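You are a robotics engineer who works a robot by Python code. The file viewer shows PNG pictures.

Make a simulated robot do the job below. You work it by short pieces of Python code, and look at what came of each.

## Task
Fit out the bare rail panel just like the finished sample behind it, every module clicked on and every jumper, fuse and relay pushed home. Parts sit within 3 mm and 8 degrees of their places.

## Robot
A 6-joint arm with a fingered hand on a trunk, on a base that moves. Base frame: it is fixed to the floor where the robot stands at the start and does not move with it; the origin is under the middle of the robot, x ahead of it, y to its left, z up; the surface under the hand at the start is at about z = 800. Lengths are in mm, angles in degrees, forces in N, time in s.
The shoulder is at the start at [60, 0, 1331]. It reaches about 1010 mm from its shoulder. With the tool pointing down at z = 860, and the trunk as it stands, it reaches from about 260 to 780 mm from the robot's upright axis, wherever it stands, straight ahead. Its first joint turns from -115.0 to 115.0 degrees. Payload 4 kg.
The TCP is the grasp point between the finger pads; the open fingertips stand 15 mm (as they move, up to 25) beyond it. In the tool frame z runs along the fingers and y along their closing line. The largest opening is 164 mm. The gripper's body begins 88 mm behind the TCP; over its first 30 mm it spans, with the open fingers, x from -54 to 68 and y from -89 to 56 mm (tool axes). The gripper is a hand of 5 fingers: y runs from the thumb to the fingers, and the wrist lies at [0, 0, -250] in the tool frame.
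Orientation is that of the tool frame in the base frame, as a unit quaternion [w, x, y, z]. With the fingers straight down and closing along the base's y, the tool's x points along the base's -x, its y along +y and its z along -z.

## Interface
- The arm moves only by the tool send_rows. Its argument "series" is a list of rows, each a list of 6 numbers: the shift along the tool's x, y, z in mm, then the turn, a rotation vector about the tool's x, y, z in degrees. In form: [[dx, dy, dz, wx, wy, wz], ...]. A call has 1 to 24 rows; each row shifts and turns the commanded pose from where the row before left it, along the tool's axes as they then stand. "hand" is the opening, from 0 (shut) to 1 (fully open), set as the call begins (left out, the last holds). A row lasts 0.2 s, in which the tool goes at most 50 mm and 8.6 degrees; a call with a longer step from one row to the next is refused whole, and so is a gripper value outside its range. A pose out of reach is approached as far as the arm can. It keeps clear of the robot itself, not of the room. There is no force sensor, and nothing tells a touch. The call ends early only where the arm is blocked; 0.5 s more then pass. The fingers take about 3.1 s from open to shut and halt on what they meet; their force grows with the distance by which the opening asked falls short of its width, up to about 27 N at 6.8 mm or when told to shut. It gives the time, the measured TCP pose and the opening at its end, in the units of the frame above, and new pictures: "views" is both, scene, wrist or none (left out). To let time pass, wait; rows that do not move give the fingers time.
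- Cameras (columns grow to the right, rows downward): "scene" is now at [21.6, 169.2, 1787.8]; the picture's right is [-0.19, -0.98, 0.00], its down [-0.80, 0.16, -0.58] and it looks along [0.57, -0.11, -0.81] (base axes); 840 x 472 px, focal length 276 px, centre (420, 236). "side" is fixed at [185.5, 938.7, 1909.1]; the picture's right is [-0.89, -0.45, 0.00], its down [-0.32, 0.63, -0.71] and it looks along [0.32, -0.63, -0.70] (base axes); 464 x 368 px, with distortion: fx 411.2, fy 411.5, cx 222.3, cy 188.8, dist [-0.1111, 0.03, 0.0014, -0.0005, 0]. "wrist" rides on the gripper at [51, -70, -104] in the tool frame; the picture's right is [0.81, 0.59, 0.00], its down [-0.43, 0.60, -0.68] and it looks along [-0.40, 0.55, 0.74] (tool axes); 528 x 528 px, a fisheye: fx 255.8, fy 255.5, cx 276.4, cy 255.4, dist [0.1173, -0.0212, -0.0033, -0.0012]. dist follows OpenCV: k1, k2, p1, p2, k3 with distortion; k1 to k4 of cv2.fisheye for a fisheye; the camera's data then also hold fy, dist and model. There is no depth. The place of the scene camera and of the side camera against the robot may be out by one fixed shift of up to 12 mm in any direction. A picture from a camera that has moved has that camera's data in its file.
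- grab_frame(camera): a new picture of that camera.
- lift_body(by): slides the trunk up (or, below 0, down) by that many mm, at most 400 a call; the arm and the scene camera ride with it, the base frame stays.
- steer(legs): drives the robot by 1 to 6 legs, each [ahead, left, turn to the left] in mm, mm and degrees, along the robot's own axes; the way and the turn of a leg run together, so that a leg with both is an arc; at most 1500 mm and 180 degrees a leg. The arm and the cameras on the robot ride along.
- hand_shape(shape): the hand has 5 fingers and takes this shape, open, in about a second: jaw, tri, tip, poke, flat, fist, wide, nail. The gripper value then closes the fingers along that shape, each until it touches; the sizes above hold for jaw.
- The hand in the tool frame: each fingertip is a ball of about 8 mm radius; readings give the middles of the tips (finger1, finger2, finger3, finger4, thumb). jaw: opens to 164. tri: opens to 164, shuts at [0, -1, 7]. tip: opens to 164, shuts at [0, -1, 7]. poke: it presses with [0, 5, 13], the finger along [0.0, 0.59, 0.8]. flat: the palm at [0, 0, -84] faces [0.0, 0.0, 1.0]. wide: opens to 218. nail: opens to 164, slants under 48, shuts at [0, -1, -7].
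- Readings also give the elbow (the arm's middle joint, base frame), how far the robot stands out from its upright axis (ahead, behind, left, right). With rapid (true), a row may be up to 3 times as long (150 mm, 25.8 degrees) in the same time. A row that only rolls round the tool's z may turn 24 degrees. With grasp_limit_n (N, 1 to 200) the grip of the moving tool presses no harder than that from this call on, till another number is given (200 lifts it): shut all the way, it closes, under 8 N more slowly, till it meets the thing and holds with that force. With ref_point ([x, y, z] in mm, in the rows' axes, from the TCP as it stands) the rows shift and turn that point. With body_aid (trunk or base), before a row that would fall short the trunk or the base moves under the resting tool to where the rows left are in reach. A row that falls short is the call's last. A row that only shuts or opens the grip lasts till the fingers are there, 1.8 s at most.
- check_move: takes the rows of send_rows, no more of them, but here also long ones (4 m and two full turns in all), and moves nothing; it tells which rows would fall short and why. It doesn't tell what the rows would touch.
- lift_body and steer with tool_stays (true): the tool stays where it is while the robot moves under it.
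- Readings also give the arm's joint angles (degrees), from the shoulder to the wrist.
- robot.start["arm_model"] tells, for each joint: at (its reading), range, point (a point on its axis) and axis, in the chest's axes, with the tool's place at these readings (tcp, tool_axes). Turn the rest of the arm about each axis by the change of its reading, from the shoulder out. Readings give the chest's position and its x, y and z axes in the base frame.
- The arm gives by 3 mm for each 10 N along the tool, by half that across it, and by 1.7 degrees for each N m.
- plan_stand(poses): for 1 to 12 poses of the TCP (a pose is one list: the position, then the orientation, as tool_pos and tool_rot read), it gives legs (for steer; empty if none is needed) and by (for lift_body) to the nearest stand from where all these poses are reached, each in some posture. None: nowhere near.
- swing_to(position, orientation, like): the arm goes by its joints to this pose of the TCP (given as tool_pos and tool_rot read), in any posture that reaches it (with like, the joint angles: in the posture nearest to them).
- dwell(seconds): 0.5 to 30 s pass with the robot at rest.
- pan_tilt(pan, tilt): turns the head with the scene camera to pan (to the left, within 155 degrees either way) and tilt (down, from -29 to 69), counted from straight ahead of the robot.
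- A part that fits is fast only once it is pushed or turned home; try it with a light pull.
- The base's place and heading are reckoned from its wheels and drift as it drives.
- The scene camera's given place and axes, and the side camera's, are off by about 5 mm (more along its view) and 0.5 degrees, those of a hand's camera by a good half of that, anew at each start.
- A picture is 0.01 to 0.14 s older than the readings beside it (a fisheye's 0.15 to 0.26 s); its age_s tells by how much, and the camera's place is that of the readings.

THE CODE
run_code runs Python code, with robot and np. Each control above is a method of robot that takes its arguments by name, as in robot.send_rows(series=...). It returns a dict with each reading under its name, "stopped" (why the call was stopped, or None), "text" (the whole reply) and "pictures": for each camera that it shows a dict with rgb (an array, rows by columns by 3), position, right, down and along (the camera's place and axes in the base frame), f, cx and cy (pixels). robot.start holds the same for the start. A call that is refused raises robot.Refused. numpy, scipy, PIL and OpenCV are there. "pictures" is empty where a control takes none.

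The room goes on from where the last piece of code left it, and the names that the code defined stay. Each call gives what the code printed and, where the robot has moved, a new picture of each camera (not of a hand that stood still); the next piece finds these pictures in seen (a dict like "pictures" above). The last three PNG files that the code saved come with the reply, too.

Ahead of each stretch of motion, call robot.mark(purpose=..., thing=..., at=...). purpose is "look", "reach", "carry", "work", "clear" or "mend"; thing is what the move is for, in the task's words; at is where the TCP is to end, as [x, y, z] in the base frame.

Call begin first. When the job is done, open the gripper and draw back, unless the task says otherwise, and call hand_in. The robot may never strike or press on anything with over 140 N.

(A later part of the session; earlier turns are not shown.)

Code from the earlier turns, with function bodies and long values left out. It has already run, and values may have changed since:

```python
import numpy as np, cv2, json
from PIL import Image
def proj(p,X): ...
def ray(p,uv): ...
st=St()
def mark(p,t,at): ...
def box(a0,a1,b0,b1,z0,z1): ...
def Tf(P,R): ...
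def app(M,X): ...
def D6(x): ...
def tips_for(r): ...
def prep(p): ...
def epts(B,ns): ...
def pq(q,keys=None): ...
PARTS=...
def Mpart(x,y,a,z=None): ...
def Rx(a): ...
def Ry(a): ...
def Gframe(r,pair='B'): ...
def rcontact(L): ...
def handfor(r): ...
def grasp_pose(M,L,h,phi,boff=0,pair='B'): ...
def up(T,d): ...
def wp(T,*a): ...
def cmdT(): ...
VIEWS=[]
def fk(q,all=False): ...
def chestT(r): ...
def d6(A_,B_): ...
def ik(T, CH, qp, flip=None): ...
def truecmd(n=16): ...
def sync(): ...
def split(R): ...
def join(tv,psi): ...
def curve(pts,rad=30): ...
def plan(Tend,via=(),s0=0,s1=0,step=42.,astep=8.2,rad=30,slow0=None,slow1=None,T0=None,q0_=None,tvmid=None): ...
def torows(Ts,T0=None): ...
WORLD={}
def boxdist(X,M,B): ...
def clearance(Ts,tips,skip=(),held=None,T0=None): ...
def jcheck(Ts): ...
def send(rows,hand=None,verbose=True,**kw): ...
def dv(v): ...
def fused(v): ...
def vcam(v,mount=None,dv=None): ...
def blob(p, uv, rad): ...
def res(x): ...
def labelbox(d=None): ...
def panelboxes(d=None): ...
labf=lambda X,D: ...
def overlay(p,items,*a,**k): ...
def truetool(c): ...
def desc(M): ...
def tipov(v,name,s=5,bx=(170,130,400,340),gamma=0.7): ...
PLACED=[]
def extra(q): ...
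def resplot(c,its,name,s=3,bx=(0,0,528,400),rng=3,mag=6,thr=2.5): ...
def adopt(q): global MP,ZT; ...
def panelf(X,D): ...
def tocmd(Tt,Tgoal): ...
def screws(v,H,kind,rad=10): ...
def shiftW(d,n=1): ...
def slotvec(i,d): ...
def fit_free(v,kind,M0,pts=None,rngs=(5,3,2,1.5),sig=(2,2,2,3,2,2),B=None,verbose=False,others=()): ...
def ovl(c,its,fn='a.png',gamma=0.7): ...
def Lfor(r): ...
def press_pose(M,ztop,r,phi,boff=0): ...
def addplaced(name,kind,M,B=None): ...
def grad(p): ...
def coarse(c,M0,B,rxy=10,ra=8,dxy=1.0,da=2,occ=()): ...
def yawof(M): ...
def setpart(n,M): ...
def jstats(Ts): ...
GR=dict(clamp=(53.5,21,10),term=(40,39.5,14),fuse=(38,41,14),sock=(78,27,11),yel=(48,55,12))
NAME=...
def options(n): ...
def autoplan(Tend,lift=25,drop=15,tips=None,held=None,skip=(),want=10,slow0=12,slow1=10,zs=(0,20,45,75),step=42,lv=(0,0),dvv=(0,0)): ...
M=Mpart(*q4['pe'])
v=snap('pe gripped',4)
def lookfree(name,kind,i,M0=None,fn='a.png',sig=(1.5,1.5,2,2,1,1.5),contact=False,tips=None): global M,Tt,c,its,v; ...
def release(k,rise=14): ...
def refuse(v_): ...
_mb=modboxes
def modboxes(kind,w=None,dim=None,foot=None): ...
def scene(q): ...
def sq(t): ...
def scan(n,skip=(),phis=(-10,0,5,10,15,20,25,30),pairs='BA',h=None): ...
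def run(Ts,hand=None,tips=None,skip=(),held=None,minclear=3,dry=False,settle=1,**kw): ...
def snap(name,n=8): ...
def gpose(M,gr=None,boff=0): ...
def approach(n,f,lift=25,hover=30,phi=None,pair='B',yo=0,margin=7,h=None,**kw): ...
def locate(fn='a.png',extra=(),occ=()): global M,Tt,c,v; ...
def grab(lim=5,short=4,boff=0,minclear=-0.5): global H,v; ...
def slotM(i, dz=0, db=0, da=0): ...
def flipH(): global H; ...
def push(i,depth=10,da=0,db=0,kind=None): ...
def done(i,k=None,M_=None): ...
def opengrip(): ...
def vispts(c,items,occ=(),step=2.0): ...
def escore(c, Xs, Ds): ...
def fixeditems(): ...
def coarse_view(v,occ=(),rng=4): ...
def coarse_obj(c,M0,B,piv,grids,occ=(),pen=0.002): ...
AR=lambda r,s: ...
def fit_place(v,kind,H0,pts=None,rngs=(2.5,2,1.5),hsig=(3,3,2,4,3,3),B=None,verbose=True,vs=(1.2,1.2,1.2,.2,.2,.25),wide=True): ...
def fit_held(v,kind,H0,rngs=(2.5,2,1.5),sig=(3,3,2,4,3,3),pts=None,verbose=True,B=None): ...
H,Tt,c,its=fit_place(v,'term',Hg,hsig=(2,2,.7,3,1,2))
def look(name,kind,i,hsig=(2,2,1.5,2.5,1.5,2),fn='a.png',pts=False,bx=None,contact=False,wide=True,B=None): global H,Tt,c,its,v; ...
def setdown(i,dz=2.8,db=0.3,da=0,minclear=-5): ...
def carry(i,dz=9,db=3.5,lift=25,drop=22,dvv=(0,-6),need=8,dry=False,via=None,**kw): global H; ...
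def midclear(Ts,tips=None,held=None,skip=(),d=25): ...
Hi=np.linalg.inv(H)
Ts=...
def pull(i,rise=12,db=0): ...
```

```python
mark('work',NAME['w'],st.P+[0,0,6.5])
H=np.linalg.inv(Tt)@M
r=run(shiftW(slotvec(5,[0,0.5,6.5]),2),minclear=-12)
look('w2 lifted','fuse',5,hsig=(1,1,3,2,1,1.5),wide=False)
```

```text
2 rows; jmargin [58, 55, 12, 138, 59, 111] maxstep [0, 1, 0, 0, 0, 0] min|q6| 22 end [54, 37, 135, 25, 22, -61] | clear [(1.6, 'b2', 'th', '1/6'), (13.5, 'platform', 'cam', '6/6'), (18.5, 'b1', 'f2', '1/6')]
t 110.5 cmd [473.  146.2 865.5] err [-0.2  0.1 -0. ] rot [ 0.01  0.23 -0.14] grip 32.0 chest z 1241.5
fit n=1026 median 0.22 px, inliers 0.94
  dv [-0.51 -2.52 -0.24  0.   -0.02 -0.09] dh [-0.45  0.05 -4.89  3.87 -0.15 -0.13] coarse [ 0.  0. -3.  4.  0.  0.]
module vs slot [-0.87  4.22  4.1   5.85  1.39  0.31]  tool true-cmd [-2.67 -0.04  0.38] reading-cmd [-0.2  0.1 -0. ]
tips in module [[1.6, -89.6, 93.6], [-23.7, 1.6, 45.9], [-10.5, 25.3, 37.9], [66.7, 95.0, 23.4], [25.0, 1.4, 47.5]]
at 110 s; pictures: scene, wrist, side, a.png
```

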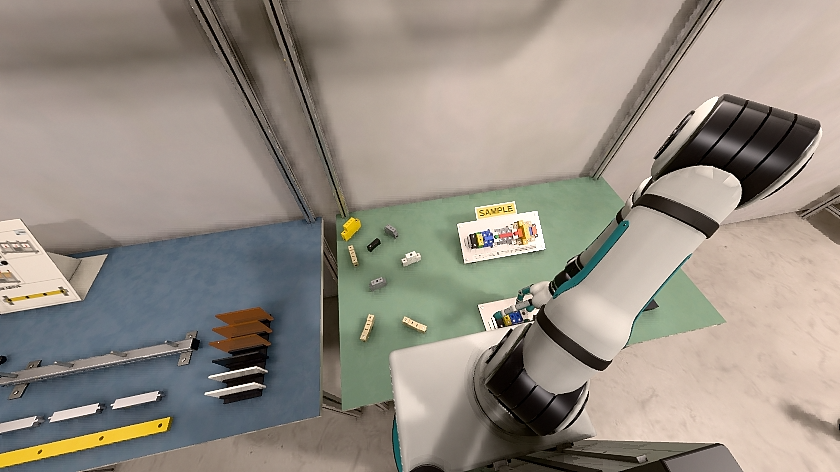

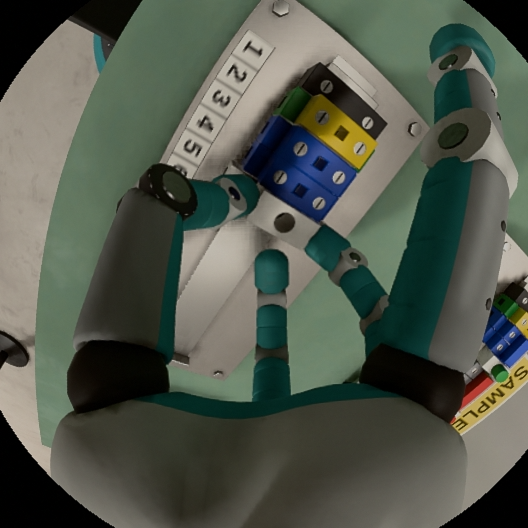

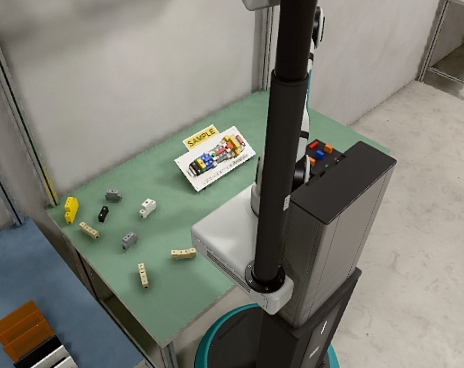

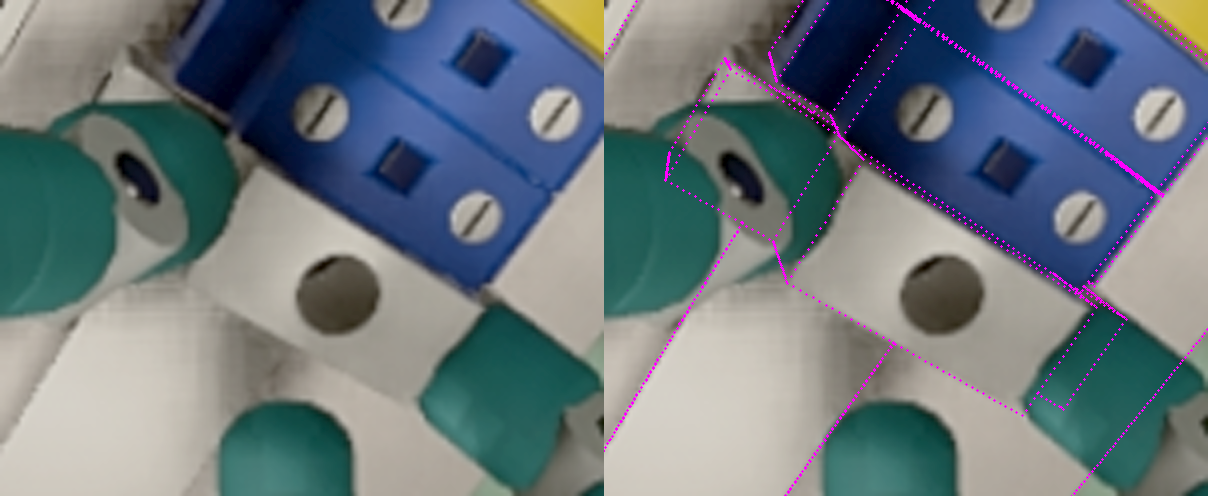

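```python
from scipy.optimize import least_squares
from scipy.ndimage import map_coordinates
print([ (i,x['name']) for i,x in enumerate(VIEWS)][-8:])
def circ_edge(c,uv0,r0,sign=1,n=48,w=4):
    g=c['rgb'].astype(float).mean(2); P=[]
    for a in np.linspace(0,2*np.pi,n,endpoint=False):
        e=np.array([np.cos(a),np.sin(a)]); rs=np.arange(r0-w,r0+w,0.1); pr=map_coordinates(g,[uv0[1]+rs*e[1],uv0[0]+rs*e[0]],order=1)
        d=np.convolve(np.gradient(pr)*sign,np.ones(9)/9,'same'); j=d[5:-5].argmax()+5; lo=max(j-10,0); hi=min(j+11,len(d)); ww=np.clip(d[lo:hi]-d[j]*0.4,0,None); P.append(np.array(uv0)+e*(rs[lo:hi]@ww/ww.sum()))
    return np.array(P)
def fitcirc(c,P,M0,z,D=None):
    # circle parallel to M0's xy-plane; free centre (and height if D is given, else diameter)
    Mi=np.linalg.inv(M0); o=app(Mi,c['position']); dd=np.array([Mi[:3,:3]@ray(c,p) for p in P])
    def res(x):
        zz=x[2] if D else z; X=o+dd*((zz-o[2])/dd[:,2])[:,None]; return np.hypot(X[:,0]-x[0],X[:,1]-x[1])-((D/2) if D else x[2])
    s=least_squares(res,[0,0,z if D else 5],loss='soft_l1',f_scale=0.1); return s.x,np.median(np.abs(s.fun))
Mw=st.M
for x in VIEWS[-7:]:
    cc=vcam(x,dv=x.get('dv')); ontable='hover' in x['name'] or 'gripped' in x['name']
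    uv={'w2 hover':(276,201)}.get(x['name'],(288,227)); r0=8 if 'hover' in x['name'] else 10.5
    P=circ_edge(cc,uv,r0); uv=P.mean(0); P=circ_edge(cc,uv,r0,w=3)
    if ontable: print(x['name'],np.round(uv,1),fitcirc(cc,P,Mw,53))
    else: print(x['name'],np.round(uv,1),fitcirc(cc,P,slotM(5),53),fitcirc(cc,P,slotM(5),53,D=10.0))
```

```text
[(38, 'b2 pulled'), (39, 'w2 hover'), (40, 'w2 gripped'), (41, 'w2 over'), (42, 'w2 set'), (43, 'w2 press'), (44, 'w2 pulled'), (45, 'w2 lifted')]
w2 hover [276.1 200.8] (array([ 0.15459847, -0.11212696,  5.48240623]), np.float64(0.06074685469911145))
w2 gripped [288.  227.7] (array([ 1.79833151, -0.46931536,  5.52711267]), np.float64(0.07629958116675795))
w2 over [288.1 226.3] (array([-1.14948897,  5.79833603,  5.96576376]), np.float64(0.044787532616481496)) (array([ 7.24918007,  0.42025517, 71.99870367]), np.float64(0.038194295224283525))
w2 set [288.6 226.4] (array([-2.44641507,  0.34544148,  5.80133821]), np.float64(0.06338963680491094)) (array([ 4.51353976, -3.3257876 , 69.02204206]), np.float64(0.05480321073202665))
w2 press [288.4 228. ] (array([-0.24754383,  1.70140108,  5.5338834 ]), np.float64(0.04255584317434602)) (array([ 4.45473934, -0.83041581, 63.64864798]), np.float64(0.038340104643853845))
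w2 pulled [287.4 227. ] (array([-0.50094323, -0.08087038,  5.58523251]), np.float64(0.04223595353733334)) (array([ 4.59531514, -2.92902343, 64.90885629]), np.float64(0.038459448707669264))
w2 lifted [287.2 226.6] (array([-2.88217937,  1.10143504,  5.90431585]), np.float64(0.8284173196788114)) (array([ 6.25552868, -3.98893093, 74.47387749]), np.float64(0.6606383369615876))
at 110 s; pictures: none, as the robot has not moved
```

```python
def holefit(cc,uv,M0,z,D,r0,sign=1):
    for w in (5,3.5,2.5): P=circ_edge(cc,uv,r0,sign,w=w); uv=np.median(P[:24]+P[24:],0)/2; r0=np.median(np.linalg.norm(P-uv,axis=1))
    return fitcirc(cc,P,M0,z,D=D)
for x in VIEWS[-7:]:
    cc=vcam(x,dv=x.get('dv')); ontable='hover' in x['name'] or 'gripped' in x['name']
    uv={'w2 hover':(276,201),'w2 lifted':(284.5,222.7)}.get(x['name'],(288,227)); r0=8 if 'hover' in x['name'] else 10.5
    s,e=holefit(cc,uv,Mw if ontable else slotM(5),53,11.03,r0); print(x['name'],np.round(s,2),round(e,3))
```

```text
w2 hover [ 0.4  -0.27 52.22] 0.062
w2 gripped [ 1.65 -0.39 53.31] 0.072
w2 over [ 2.78  3.28 61.88] 0.044
w2 set [ 0.11 -1.   58.86] 0.058
w2 press [-0.07  1.61 53.41] 0.039
w2 pulled [ 0.13 -0.44 54.47] 0.043
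w2 lifted [-0.08 -0.12 54.09] 0.037
at 110 s; pictures: none, as the robot has not moved
```

```python
addplaced('w2','fuse',slotM(5,db=0.6))
r=opengrip()
for n in ('g1','g2'): scan(n,phis=(14,))
```

```text
g1 B 0 14 [-28, 54, 96, 6, 43, 84] (7.9, 's3', 'f1') (7.4, 's3', 'f1')
g1 B 180 14 [-34, 44, 122, -80, 5, -7] (23.3, 'table', 'f2') (14.1, 'table', 'f1')
g1 A 0 14 [-34, 44, 122, -80, 5, -151] (3.2, 's1', 'f4') (9.2, 's1', 'f4')
g1 A 180 14 [-28, 54, 96, 6, 43, -60] (23.3, 'table', 'f3') (14.1, 'table', 'f4')
g2 B 0 14 [-20, 62, 78, -22, 37, -20] (12.3, 'k2', 'f2') (14.1, 'table', 'f1')
g2 B 180 14 [-9, 71, 59, 14, 58, 123] (11.0, 'wall', 'cam') (11.0, 'wall', 'cam')
g2 A 0 14 [-9, 71, 59, 14, 58, -21] (23.3, 'table', 'f3') (14.1, 'table', 'f4')
g2 A 180 14 [-20, 62, 78, -22, 37, -164] (23.3, 'table', 'f3') (14.1, 'table', 'f4')
at 112 s; pictures: scene, wrist, side
```

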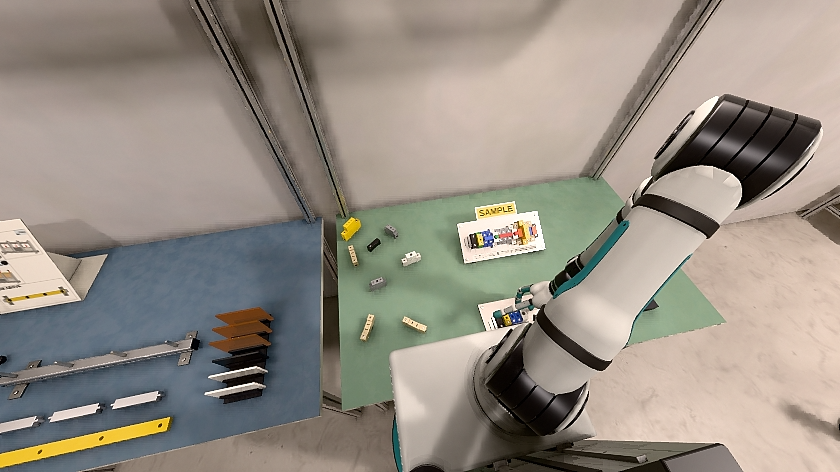

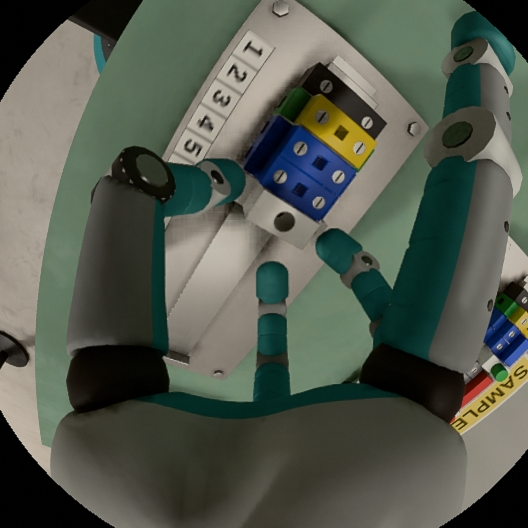

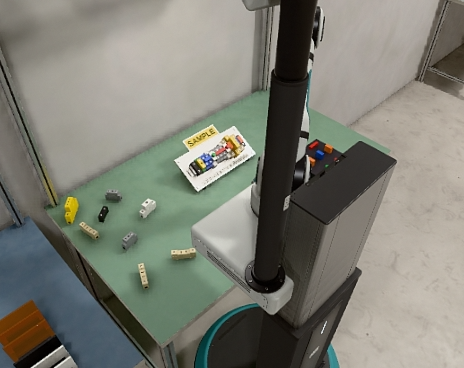

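```python
lookfree('w2 free','fuse',5,slotM(5,db=0.6),sig=(.3,1.5,.3,.5,.3,.5))
print(holefit(c,(284.5,222),slotM(5),53,11.03,10.3))
def approach(n,f,lift=25,hover=30,phi=None,pair='B',yo=0,margin=7,h=None,need=8,dry=False,**kw):
    k,x,y,a=PARTS[n]; st.Mobj=Mpart(x,y,a+f); st.gr=(GR[k][0],GR[k][1] if h is None else h,GR[k][2] if phi is None else phi); st.pair=pair; st.yo=yo; Tg=gpose(st.Mobj); ro=rcontact(GR[k][0])+margin; st.obj=n; st.ro=ro
    rmax=max(ro,-st.r['fingertips'][4][1])
    Ts=autoplan(up(Tg,hover),lift=lift,tips=tips_for(rmax),**kw); mc=midclear(Ts,tips_for(rmax)); print('mid',mc[:2])
    if not dry: assert mc[0][0]>=need,'mid clearance'; mark('reach',NAME[n[0]],Tg[:3,3])
    return run(Ts,hand=handfor(ro),tips=tips_for(rmax),minclear=0,dry=dry)
approach('g2',0,lift=30,hover=32,phi=14,pair='A',margin=6,lv=(0,-4),dry=True)
```

```text
module vs slot [-0.1  -0.15 -0.07  0.86 -0.04 -0.  ] true-cmd [-2.66  0.56  0.28] dv [-0.46 -2.41 -0.19 -0.3  -0.15 -0.06]
tips in slot [[2.0, -103.4, 97.9], [-29.8, -3.0, 51.5], [-17.5, 33.6, 41.9], [70.5, 101.9, 38.0], [34.5, -3.2, 52.2]]
(array([-0.26435119, -0.82532017, 52.78855005]), np.float64(0.04585517051850285))
plan (20, 0, 6, 0) mid clearance 10.2
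mid [(10.2, 'sample', 'f4', '69/109'), (23.7, 'w2', 'th', '1/109')]
16 rows; jmargin [58, 49, 11, 142, 22, 114] maxstep [8, 5, 9, 2, 3, 6] min|q6| 23 end [-9, 68, 61, 14, 59, -21] | clear [(7.6, 'platform', 'cam', '3/48'), (8.0, 'w2', 'th', '1/48'), (10.4, 'sample', 'f4', '29/48')]
at 112 s; pictures: scene, wrist, side, a.png
```

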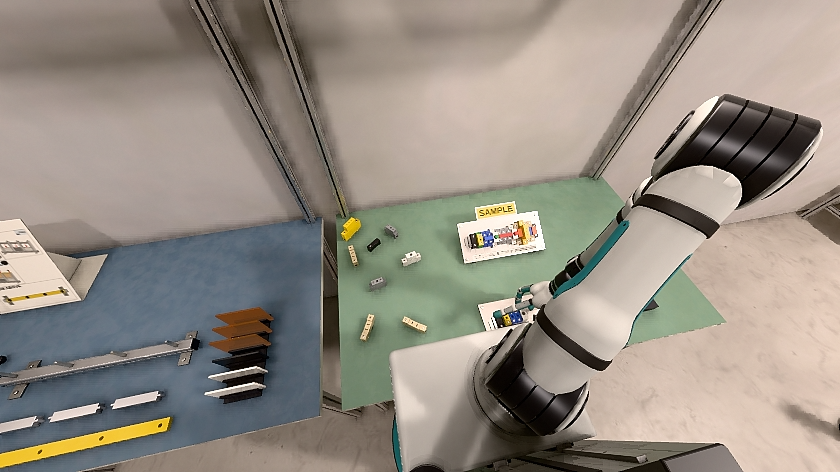

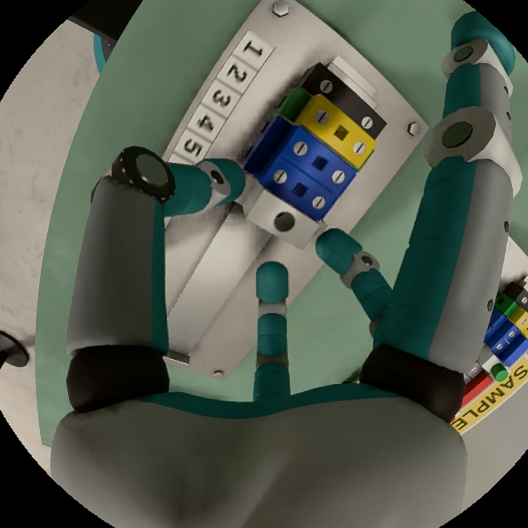

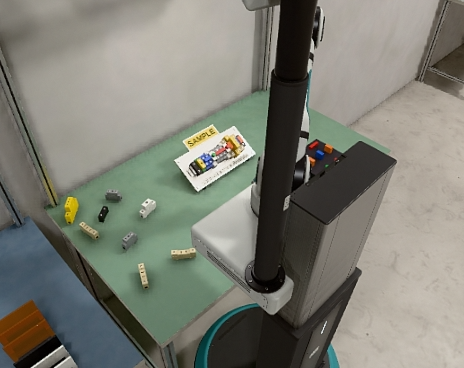

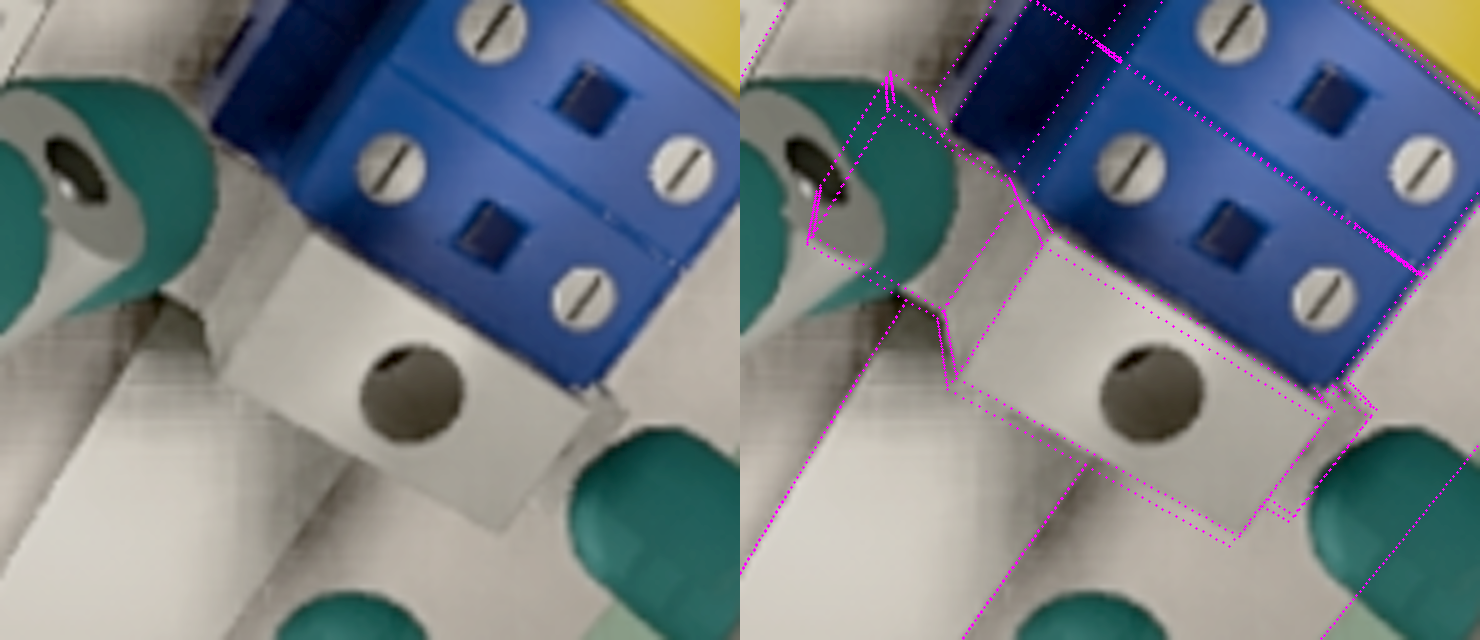

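```python
PLACED[-1][2]=slotM(5,db=-0.1); WORLD['w2']=(PLACED[-1][2],PLACED[-1][3])
approach('g2',0,lift=22,hover=32,phi=14,pair='A',margin=6,lv=(8,0),want=16,zs=(20,35,50))
locate()
```

```text
plan (35, 0, 0, 1) mid clearance 19.2
mid [(19.2, 'sample', 'f4', '72/112'), (33.9, 'platform', 'cam', '1/112')]
17 rows; jmargin [58, 46, 10, 140, 21, 114] maxstep [7, 6, 11, 2, 5, 4] min|q6| 23 end [-9, 68, 61, 14, 59, -21] | clear [(7.1, 'w2', 'th', '1/51'), (10.0, 'platform', 'cam', '3/51'), (10.5, 'b2', 'th', '1/51')]
t 116.8 cmd [910.5 502.6 876.8] err [ 1.  -1.9  0.2] rot [-0.12  0.11 -0.38] grip 54.5 chest z 1243.3
vs cmd: reading [-2.01  0.24 -0.68  0.06 -0.04  0.4 ] cam [-2.07 -2.05 -0.83 -0.02 -0.13  0.49]
fit n=159 median 0.17 px, inliers 0.87
vs expected [-0.27  1.4  -0.61  0.    0.   -0.02] z -0.61
at 117 s; pictures: scene, wrist, side, a.png
```

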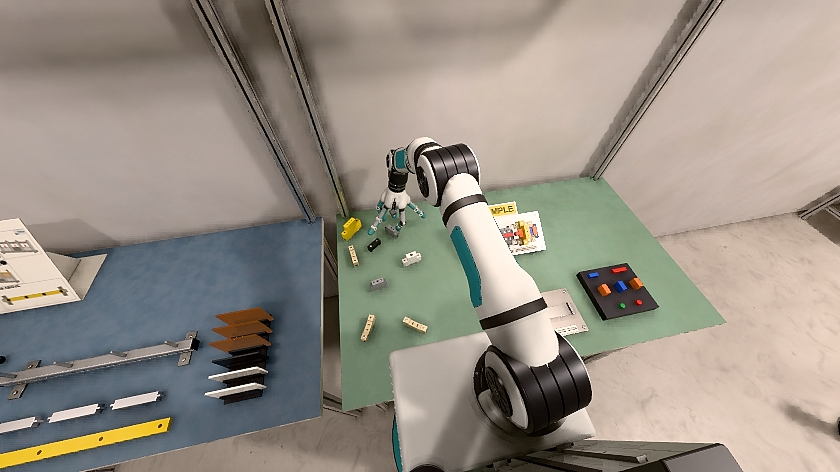

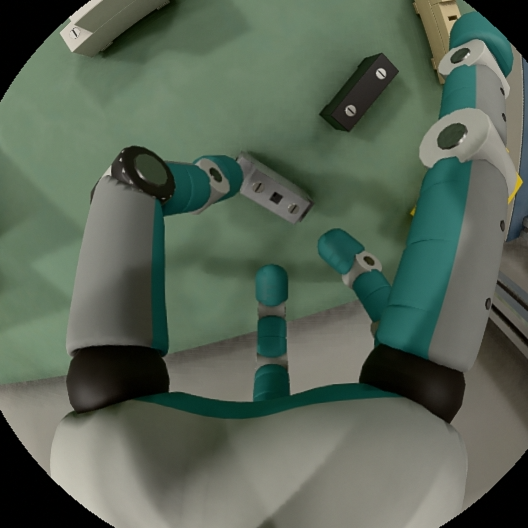

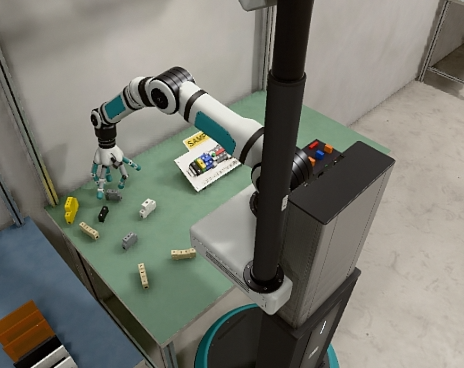

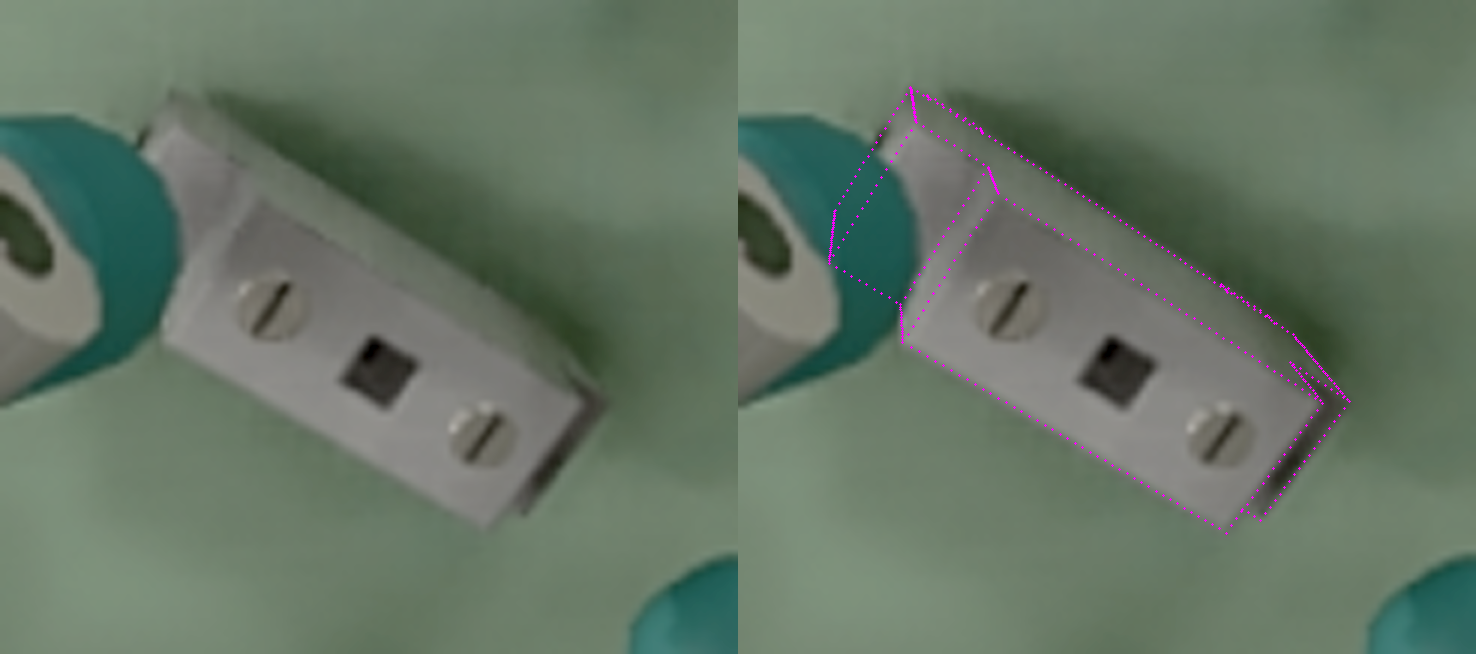

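```python
grab(lim=5,boff=0); flipH(); print('tips in module',np.round(app(np.linalg.inv(H),np.array(st.r['fingertips'])),1).tolist())
carry(6,want=15,zs=(20,45,75),dz=9,db=3.0,lift=30,drop=18,dvv=(6,-6),dry=True)
```

```text
to grasp [-5.   2.3 32.  -0.   0.1 -0.4]
3 rows; jmargin [103, 84, 57, 150, 22, 150] maxstep [0, 2, 2, 0, 1, 1] min|q6| 58 end [-9, 71, 59, 14, 58, -22] | clear [(2.2, 'g2', 'th', '9/9'), (22.4, 'table', 'f3', '9/9'), (47.9, 'k2', 'f1', '9/9')]
t 117.8 cmd [909.4 504.9 844.4] err [-0.1 -2.5  0.9] rot [-0.44  0.22 -0.3 ] grip 54.5 chest z 1243.3
grip 41.5 [[101.8, -32.9, -1.1], [18.1, 25.1, 7.0], [-15.0, 20.4, 5.0], [-100.6, -33.3, -1.2], [-0.3, -27.0, 6.9]]
fit n=138 median 0.19 px, inliers 0.83
  dh [ 0.95 -0.03 -1.24  0.22 -0.06  0.79]
in hand vs plan [ 1.   0.1 -1.2  0.2 -0.1  0.8]
tips in module [[-0.5, -93.2, 72.6], [-28.5, -0.1, 41.5], [-13.4, 29.4, 36.3], [65.0, 92.7, 27.0], [26.7, 0.6, 41.3]]
plan (75, 0, 0, 1) mid clearance 17.5
mid [(22.3, 'w2', 'held', '136/136'), (30.9, 'b2', 'held', '136/136')]
22 rows; jmargin [56, 42, 11, 142, 22, 114] maxstep [6, 6, 9, 3, 4, 3] min|q6| 22 end [56, 37, 134, 22, 22, -58] | clear [(2.7, 'table', 'held', '1/66'), (3.7, 'w2', 'held', '66/66'), (4.2, 'panel', 'held', '66/66')]
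at 119 s; pictures: scene, wrist, side, b.png
```

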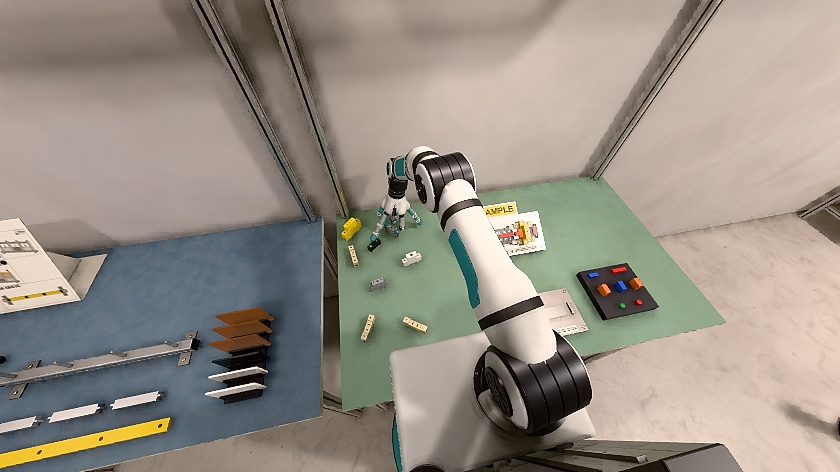

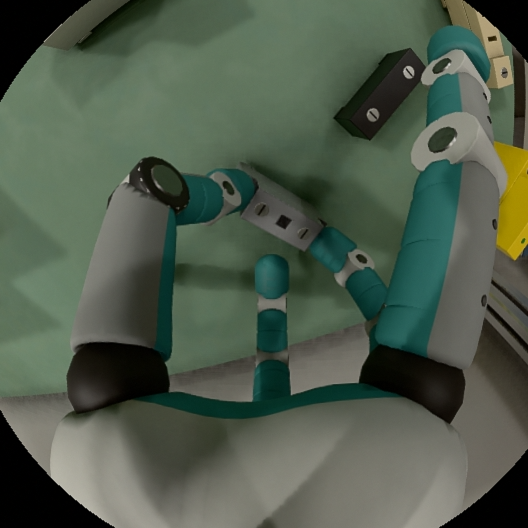

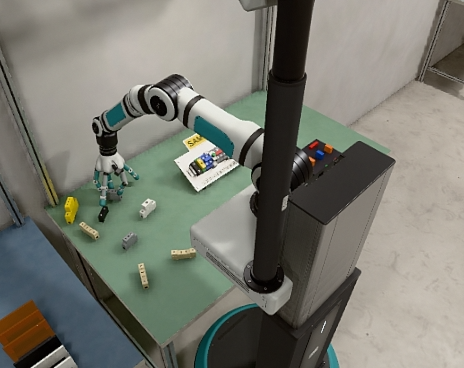

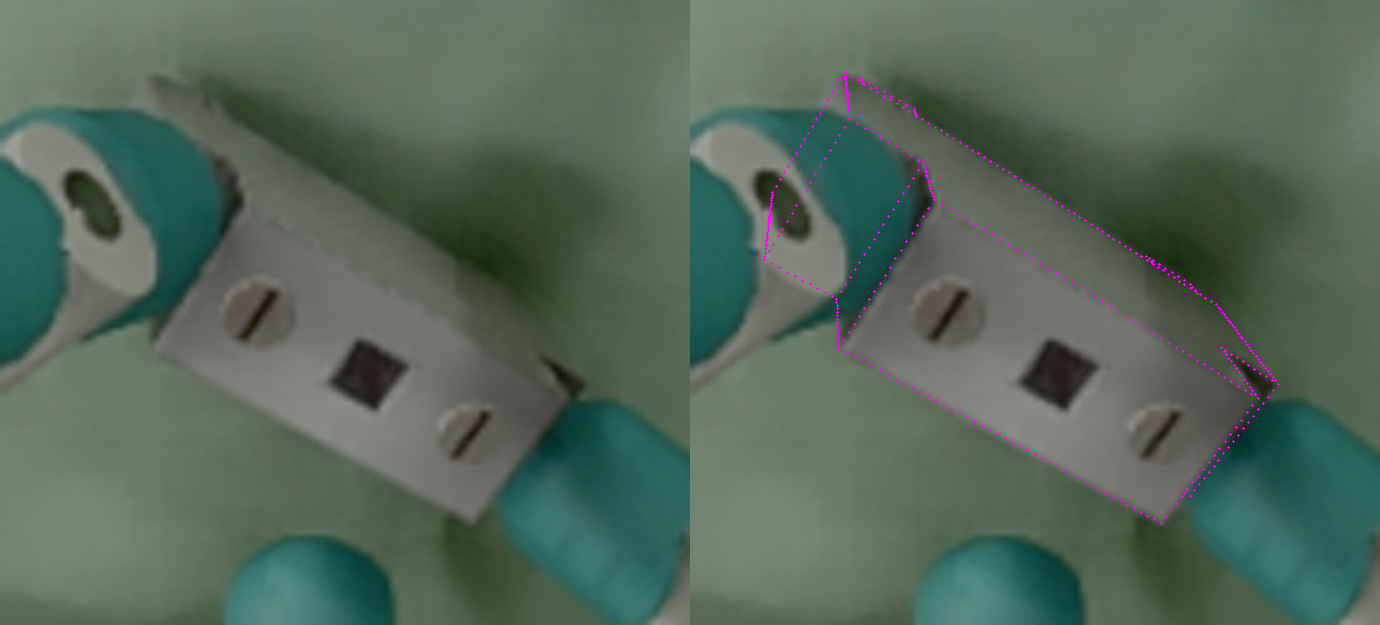

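```python
def rectM(cc,Mq,ar,br,z,s=12,name=None,grid=5,gain=1.0):
    A=np.arange(ar[0],ar[1],1/s); Bq=np.arange(br[0],br[1],1/s)
    X=np.stack([np.repeat(A[:,None],len(Bq),1),np.repeat(Bq[None],len(A),0),np.full((len(A),len(Bq)),z)],-1)
    uv=proj(cc,X@Mq[:3,:3].T+Mq[:3,3]).astype(np.float32); im=np.clip(cv2.remap(cc['rgb'],uv[...,0],uv[...,1],cv2.INTER_CUBIC)*gain,0,255).astype(np.uint8)
    if grid:
        for a in np.arange(np.ceil(ar[0]/grid)*grid,ar[1],grid):
            for b in np.arange(np.ceil(br[0]/grid)*grid,br[1],grid): cv2.circle(im,(int(round((b-br[0])*s)),int(round((a-ar[0])*s))),2 if (a or b) else 3,(255,0,255) if (a and b) else (0,255,0),-1)
    if name: Image.fromarray(im).save(name)
    return im
cc=vcam(v); rectM(cc,truetool(cc)@H,(-24,24),(-14,14),45.5,16,'a.png',grid=1*3);
```

```text
at 119 s; pictures: a.png
```

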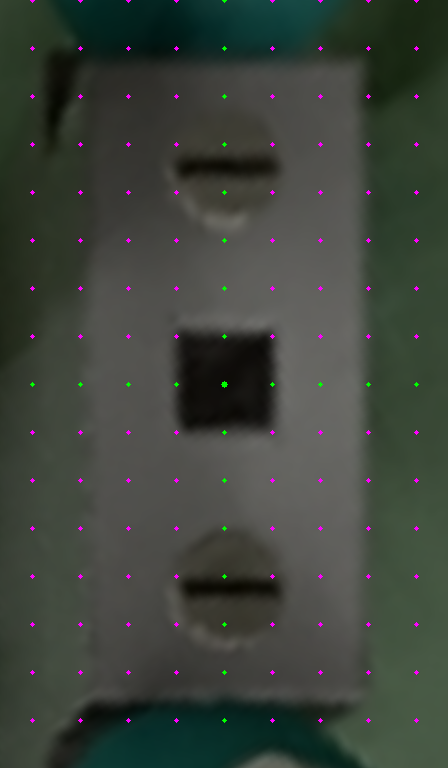

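```python
def modboxes(kind,w=None,dim=None,foot=None):
    if kind=='clamp' and w is None: w=8.45
    B=_mb(kind,w,dim,foot)
    if kind=='term': B.append(box(-3.1,3.1,-3.1,3.1,45.5,45.53))
    return B
for p in PLACED:
    if p[1]=='term': p[3]=modboxes('term')
carry(6,want=15,zs=(75,),dz=9,db=3.0,lift=30,drop=18,dvv=(6,-6))
look('g2 over','term',6,hsig=(2,2,.7,3,1,2))
```

```text
plan (75, 0, 0, 1) mid clearance 17.5
mid [(22.3, 'w2', 'held', '136/136'), (30.9, 'b2', 'held', '136/136')]
22 rows; jmargin [56, 42, 11, 142, 22, 114] maxstep [6, 6, 9, 3, 4, 3] min|q6| 22 end [56, 37, 134, 22, 22, -58] | clear [(2.7, 'table', 'held', '1/66'), (3.7, 'w2', 'held', '66/66'), (4.2, 'panel', 'held', '66/66')]
t 124.7 cmd [471.5 124.5 865.3] err [ 0.2 -0.1 -0.5] rot [-0.05  0.02 -0.09] grip 40.1 chest z 1242.2
[[96.9, -31.8, 1.8], [15.6, 24.2, 6.7], [-13.9, 19.9, 5.4], [-93.8, -31.3, 2.6], [0.0, -26.0, 5.6]]
fit n=1189 median 0.25 px, inliers 0.90
  dv [-1.46 -2.87 -1.12 -0.12  0.01 -0.08] dh [-1.5   1.16  0.04 -2.02 -1.76 -0.21] coarse [-1.   1.   1.5 -4.   0.   0. ]
module vs slot [ 2.75  3.48 10.08 -1.91 -1.59 -0.25]  tool true-cmd [-3.16 -0.64  1.02] reading-cmd [ 0.2 -0.1 -0.5]
tips in module [[2.7, -91.2, 65.3], [-25.3, 0.7, 42.1], [-12.0, 27.0, 37.5], [61.6, 85.8, 25.7], [27.3, -0.2, 41.7]]
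at 125 s; pictures: scene, wrist, side, a.png
```

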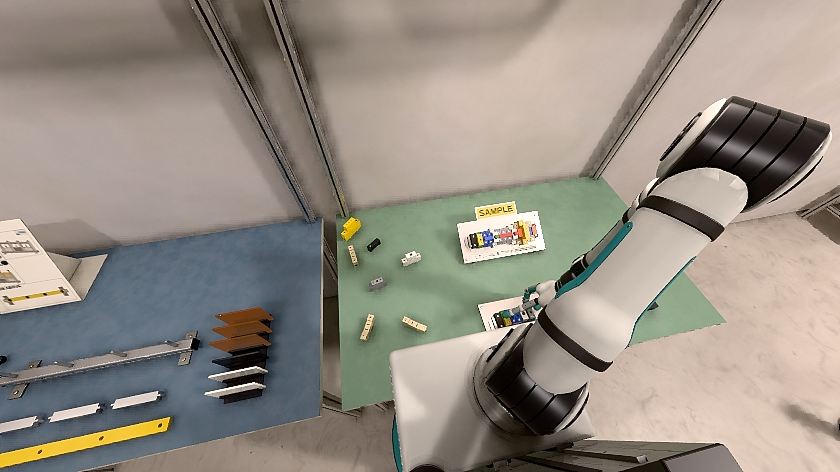

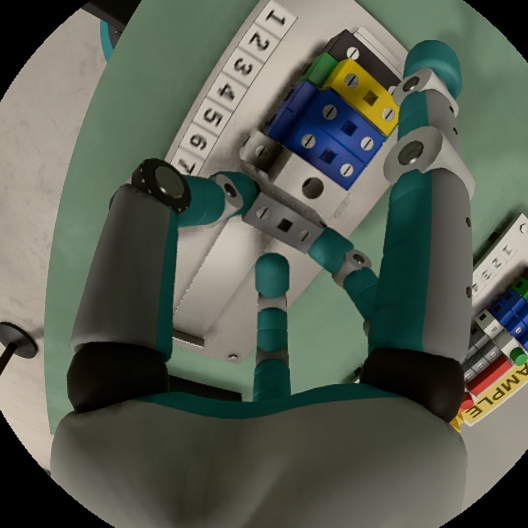

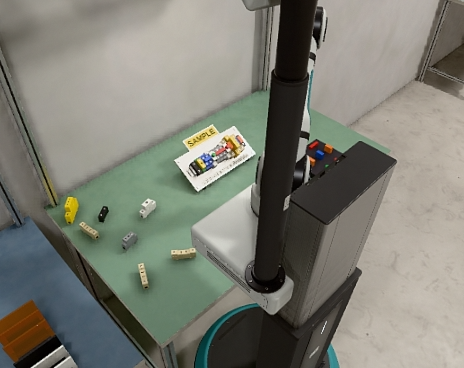

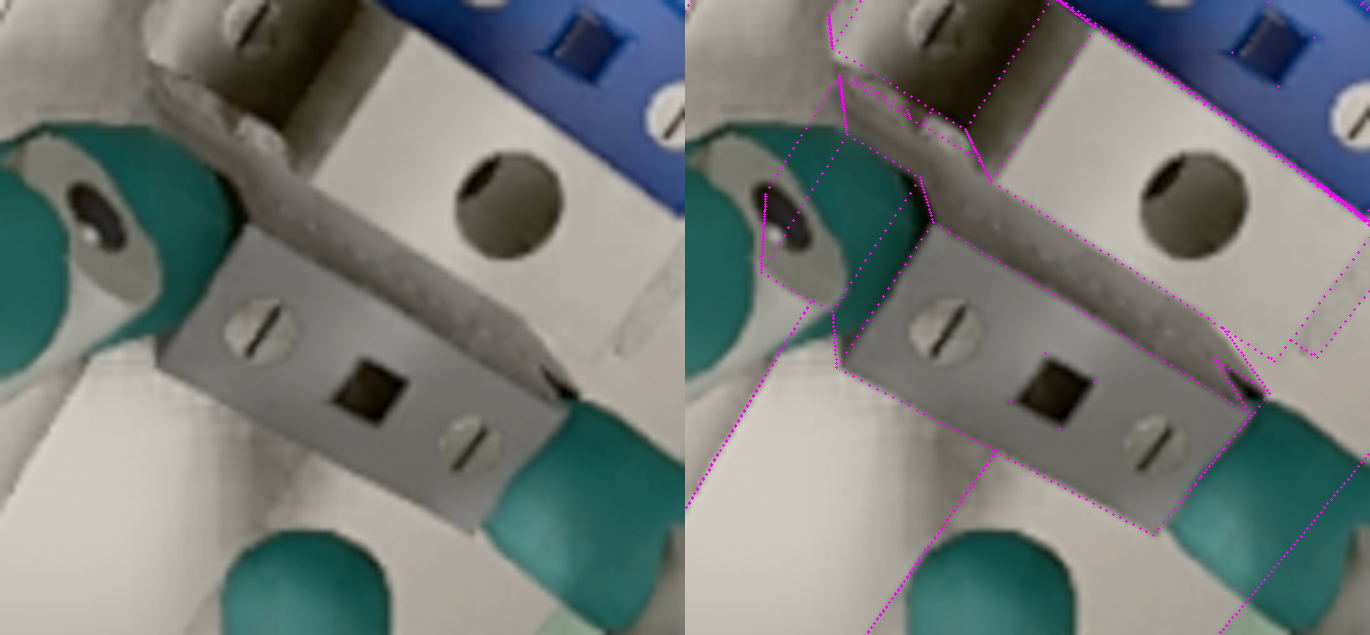

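```python
def setdown(i,dz=2.5,db=0.1,da=0,minclear=-5,B=None):
    Hi=np.linalg.inv(H); cur=d6(slotM(i),Tt@H); z0=cur[2]
    seq=[(max(7.6,z0-1.5),db+0.9+max(cur[1]-db-0.9,0)*0.35,da+cur[0]*0.25,0.4),(6.8,db+0.7,da,0),(5.6,db+0.2,da,0),(4.0,db,da,0),(dz,db,da,0)]
    Ts=[tocmd(Tt,slotM(i,dz=z,db=b,da=a)@D6(np.r_[0,0,0,cur[3:]*f])@Hi) for z,b,a,f in seq]
    return run(Ts,minclear=minclear,held=(H,modboxes(PARTS[st.obj][0]) if B is None else B))
setdown(6,db=0.2)
look('g2 set','term',6,hsig=(1,1,1,2,1,1.5))
```

```text
5 rows; jmargin [57, 55, 11, 136, 61, 108] maxstep [0, 0, 1, 3, 2, 3] min|q6| 18 end [55, 37, 136, 28, 18, -64] | clear [(0.0, 'panel', 'held', '9/15'), (0.1, 'w2', 'held', '15/15'), (11.2, 'table', 'held', '15/15')]
t 126.1 cmd [473.  129.4 858. ] err [-1.4 -0.1  3.2] rot [-0.24  0.3  -0.51] grip 40.6 chest z 1242.2
fit n=1078 median 0.25 px, inliers 0.90
  dv [-1.03 -2.3  -1.21 -0.09 -0.09 -0.16] dh [-0.21  0.14 -0.19  1.67 -0.36 -0.18] coarse [0. 0. 0. 0. 0. 0.]
module vs slot [ 0.08  1.39  3.98  1.88 -0.66 -0.41]  tool true-cmd [-2.97 -0.36  2.71] reading-cmd [-1.4 -0.1  3.2]
tips in module [[3.3, -90.5, 68.1], [-25.1, 0.6, 42.4], [-11.9, 26.8, 37.0], [61.5, 85.4, 23.1], [27.5, -0.2, 41.7]]
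at 126 s; pictures: scene, wrist, side, a.png
```

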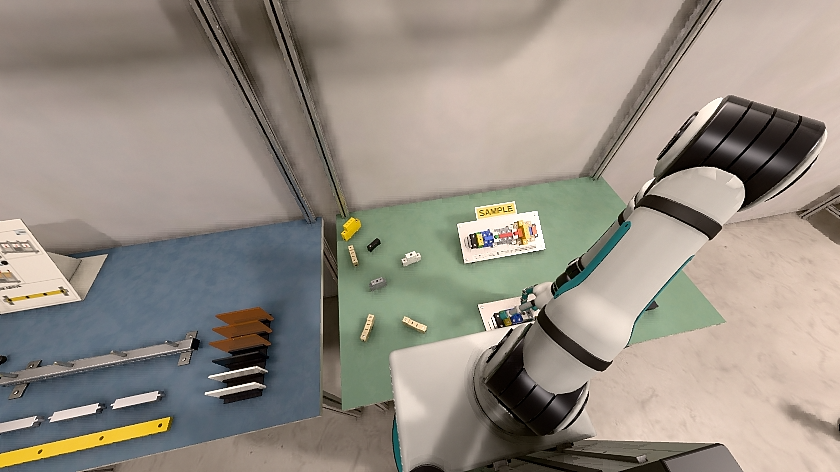

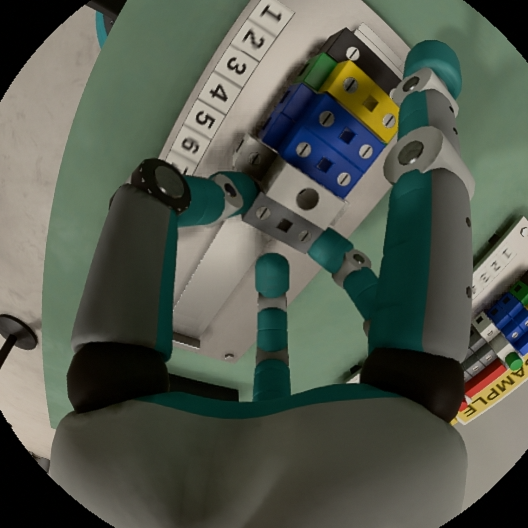

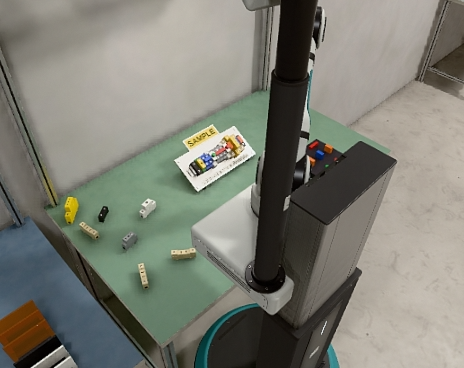

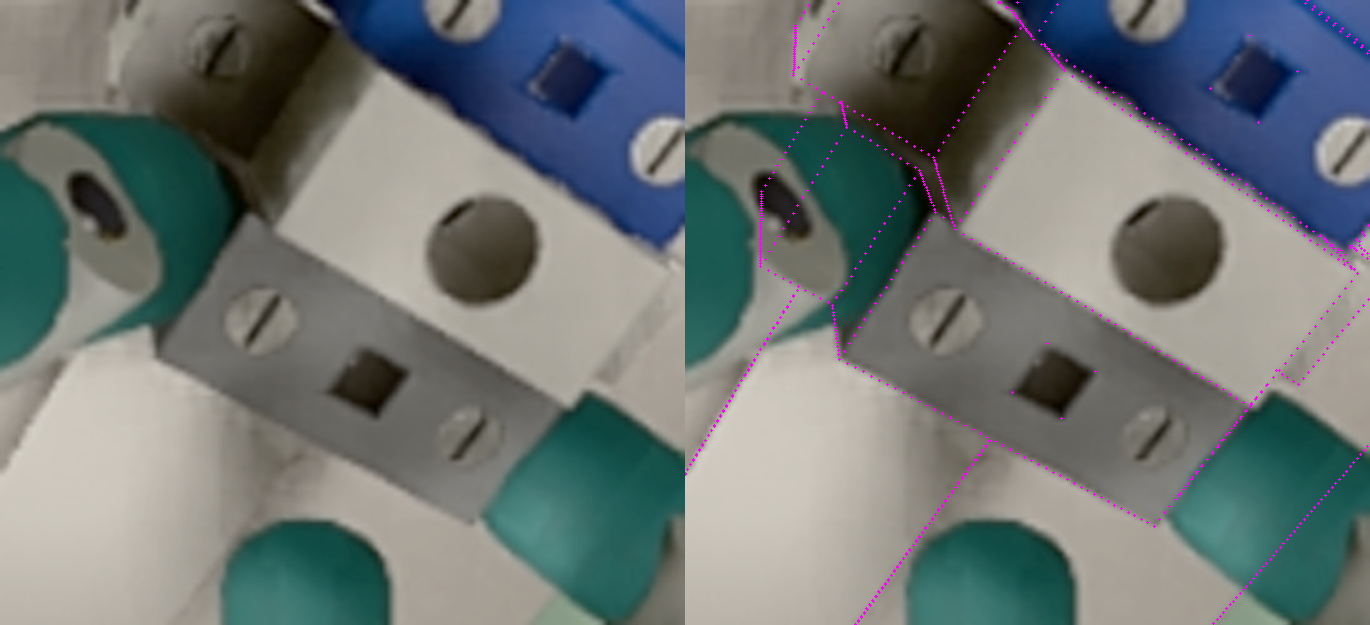

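```python
push(6,11,db=0.2)
```

```text
4 rows; jmargin [57, 56, 11, 134, 64, 106] maxstep [0, 1, 1, 2, 0, 2] min|q6| 16 end [55, 40, 135, 30, 16, -66] | clear [(0.6, 'w2', 'f2', '12/12'), (7.2, 'pe', 'f1', '12/12'), (11.0, 'panel', 'f4', '12/12')]
t 127.1 cmd [473.  129.2 847. ] err [-2.1 -2.   8. ] rot [-0.07  0.29 -0.46] grip 42.1 chest z 1243.2
[[96.9, -31.8, 1.8], [16.9, 23.6, 5.8], [-13.9, 19.9, 5.4], [-93.8, -31.3, 2.6], [0.5, -26.0, 5.0]]
fit n=1144 median 0.24 px, inliers 0.91
  dv [ 0.04 -2.05  0.3  -0.11  0.05 -0.18] dh [-0.54  0.64  0.27  0.48 -0.16  0.25] coarse [0. 1. 0. 0. 0. 0.]
module vs slot [ 0.05  3.39 -1.49  2.19 -0.8  -0.14]  tool true-cmd [-3.39 -1.32  7.93] reading-cmd [-2.1 -2.   8. ]
tips in module [[3.5, -91.0, 68.6], [-24.3, -1.1, 43.4], [-11.2, 26.2, 36.5], [62.4, 84.3, 21.9], [27.9, -1.3, 42.1]]
at 127 s; pictures: scene, wrist, side, b.png
```

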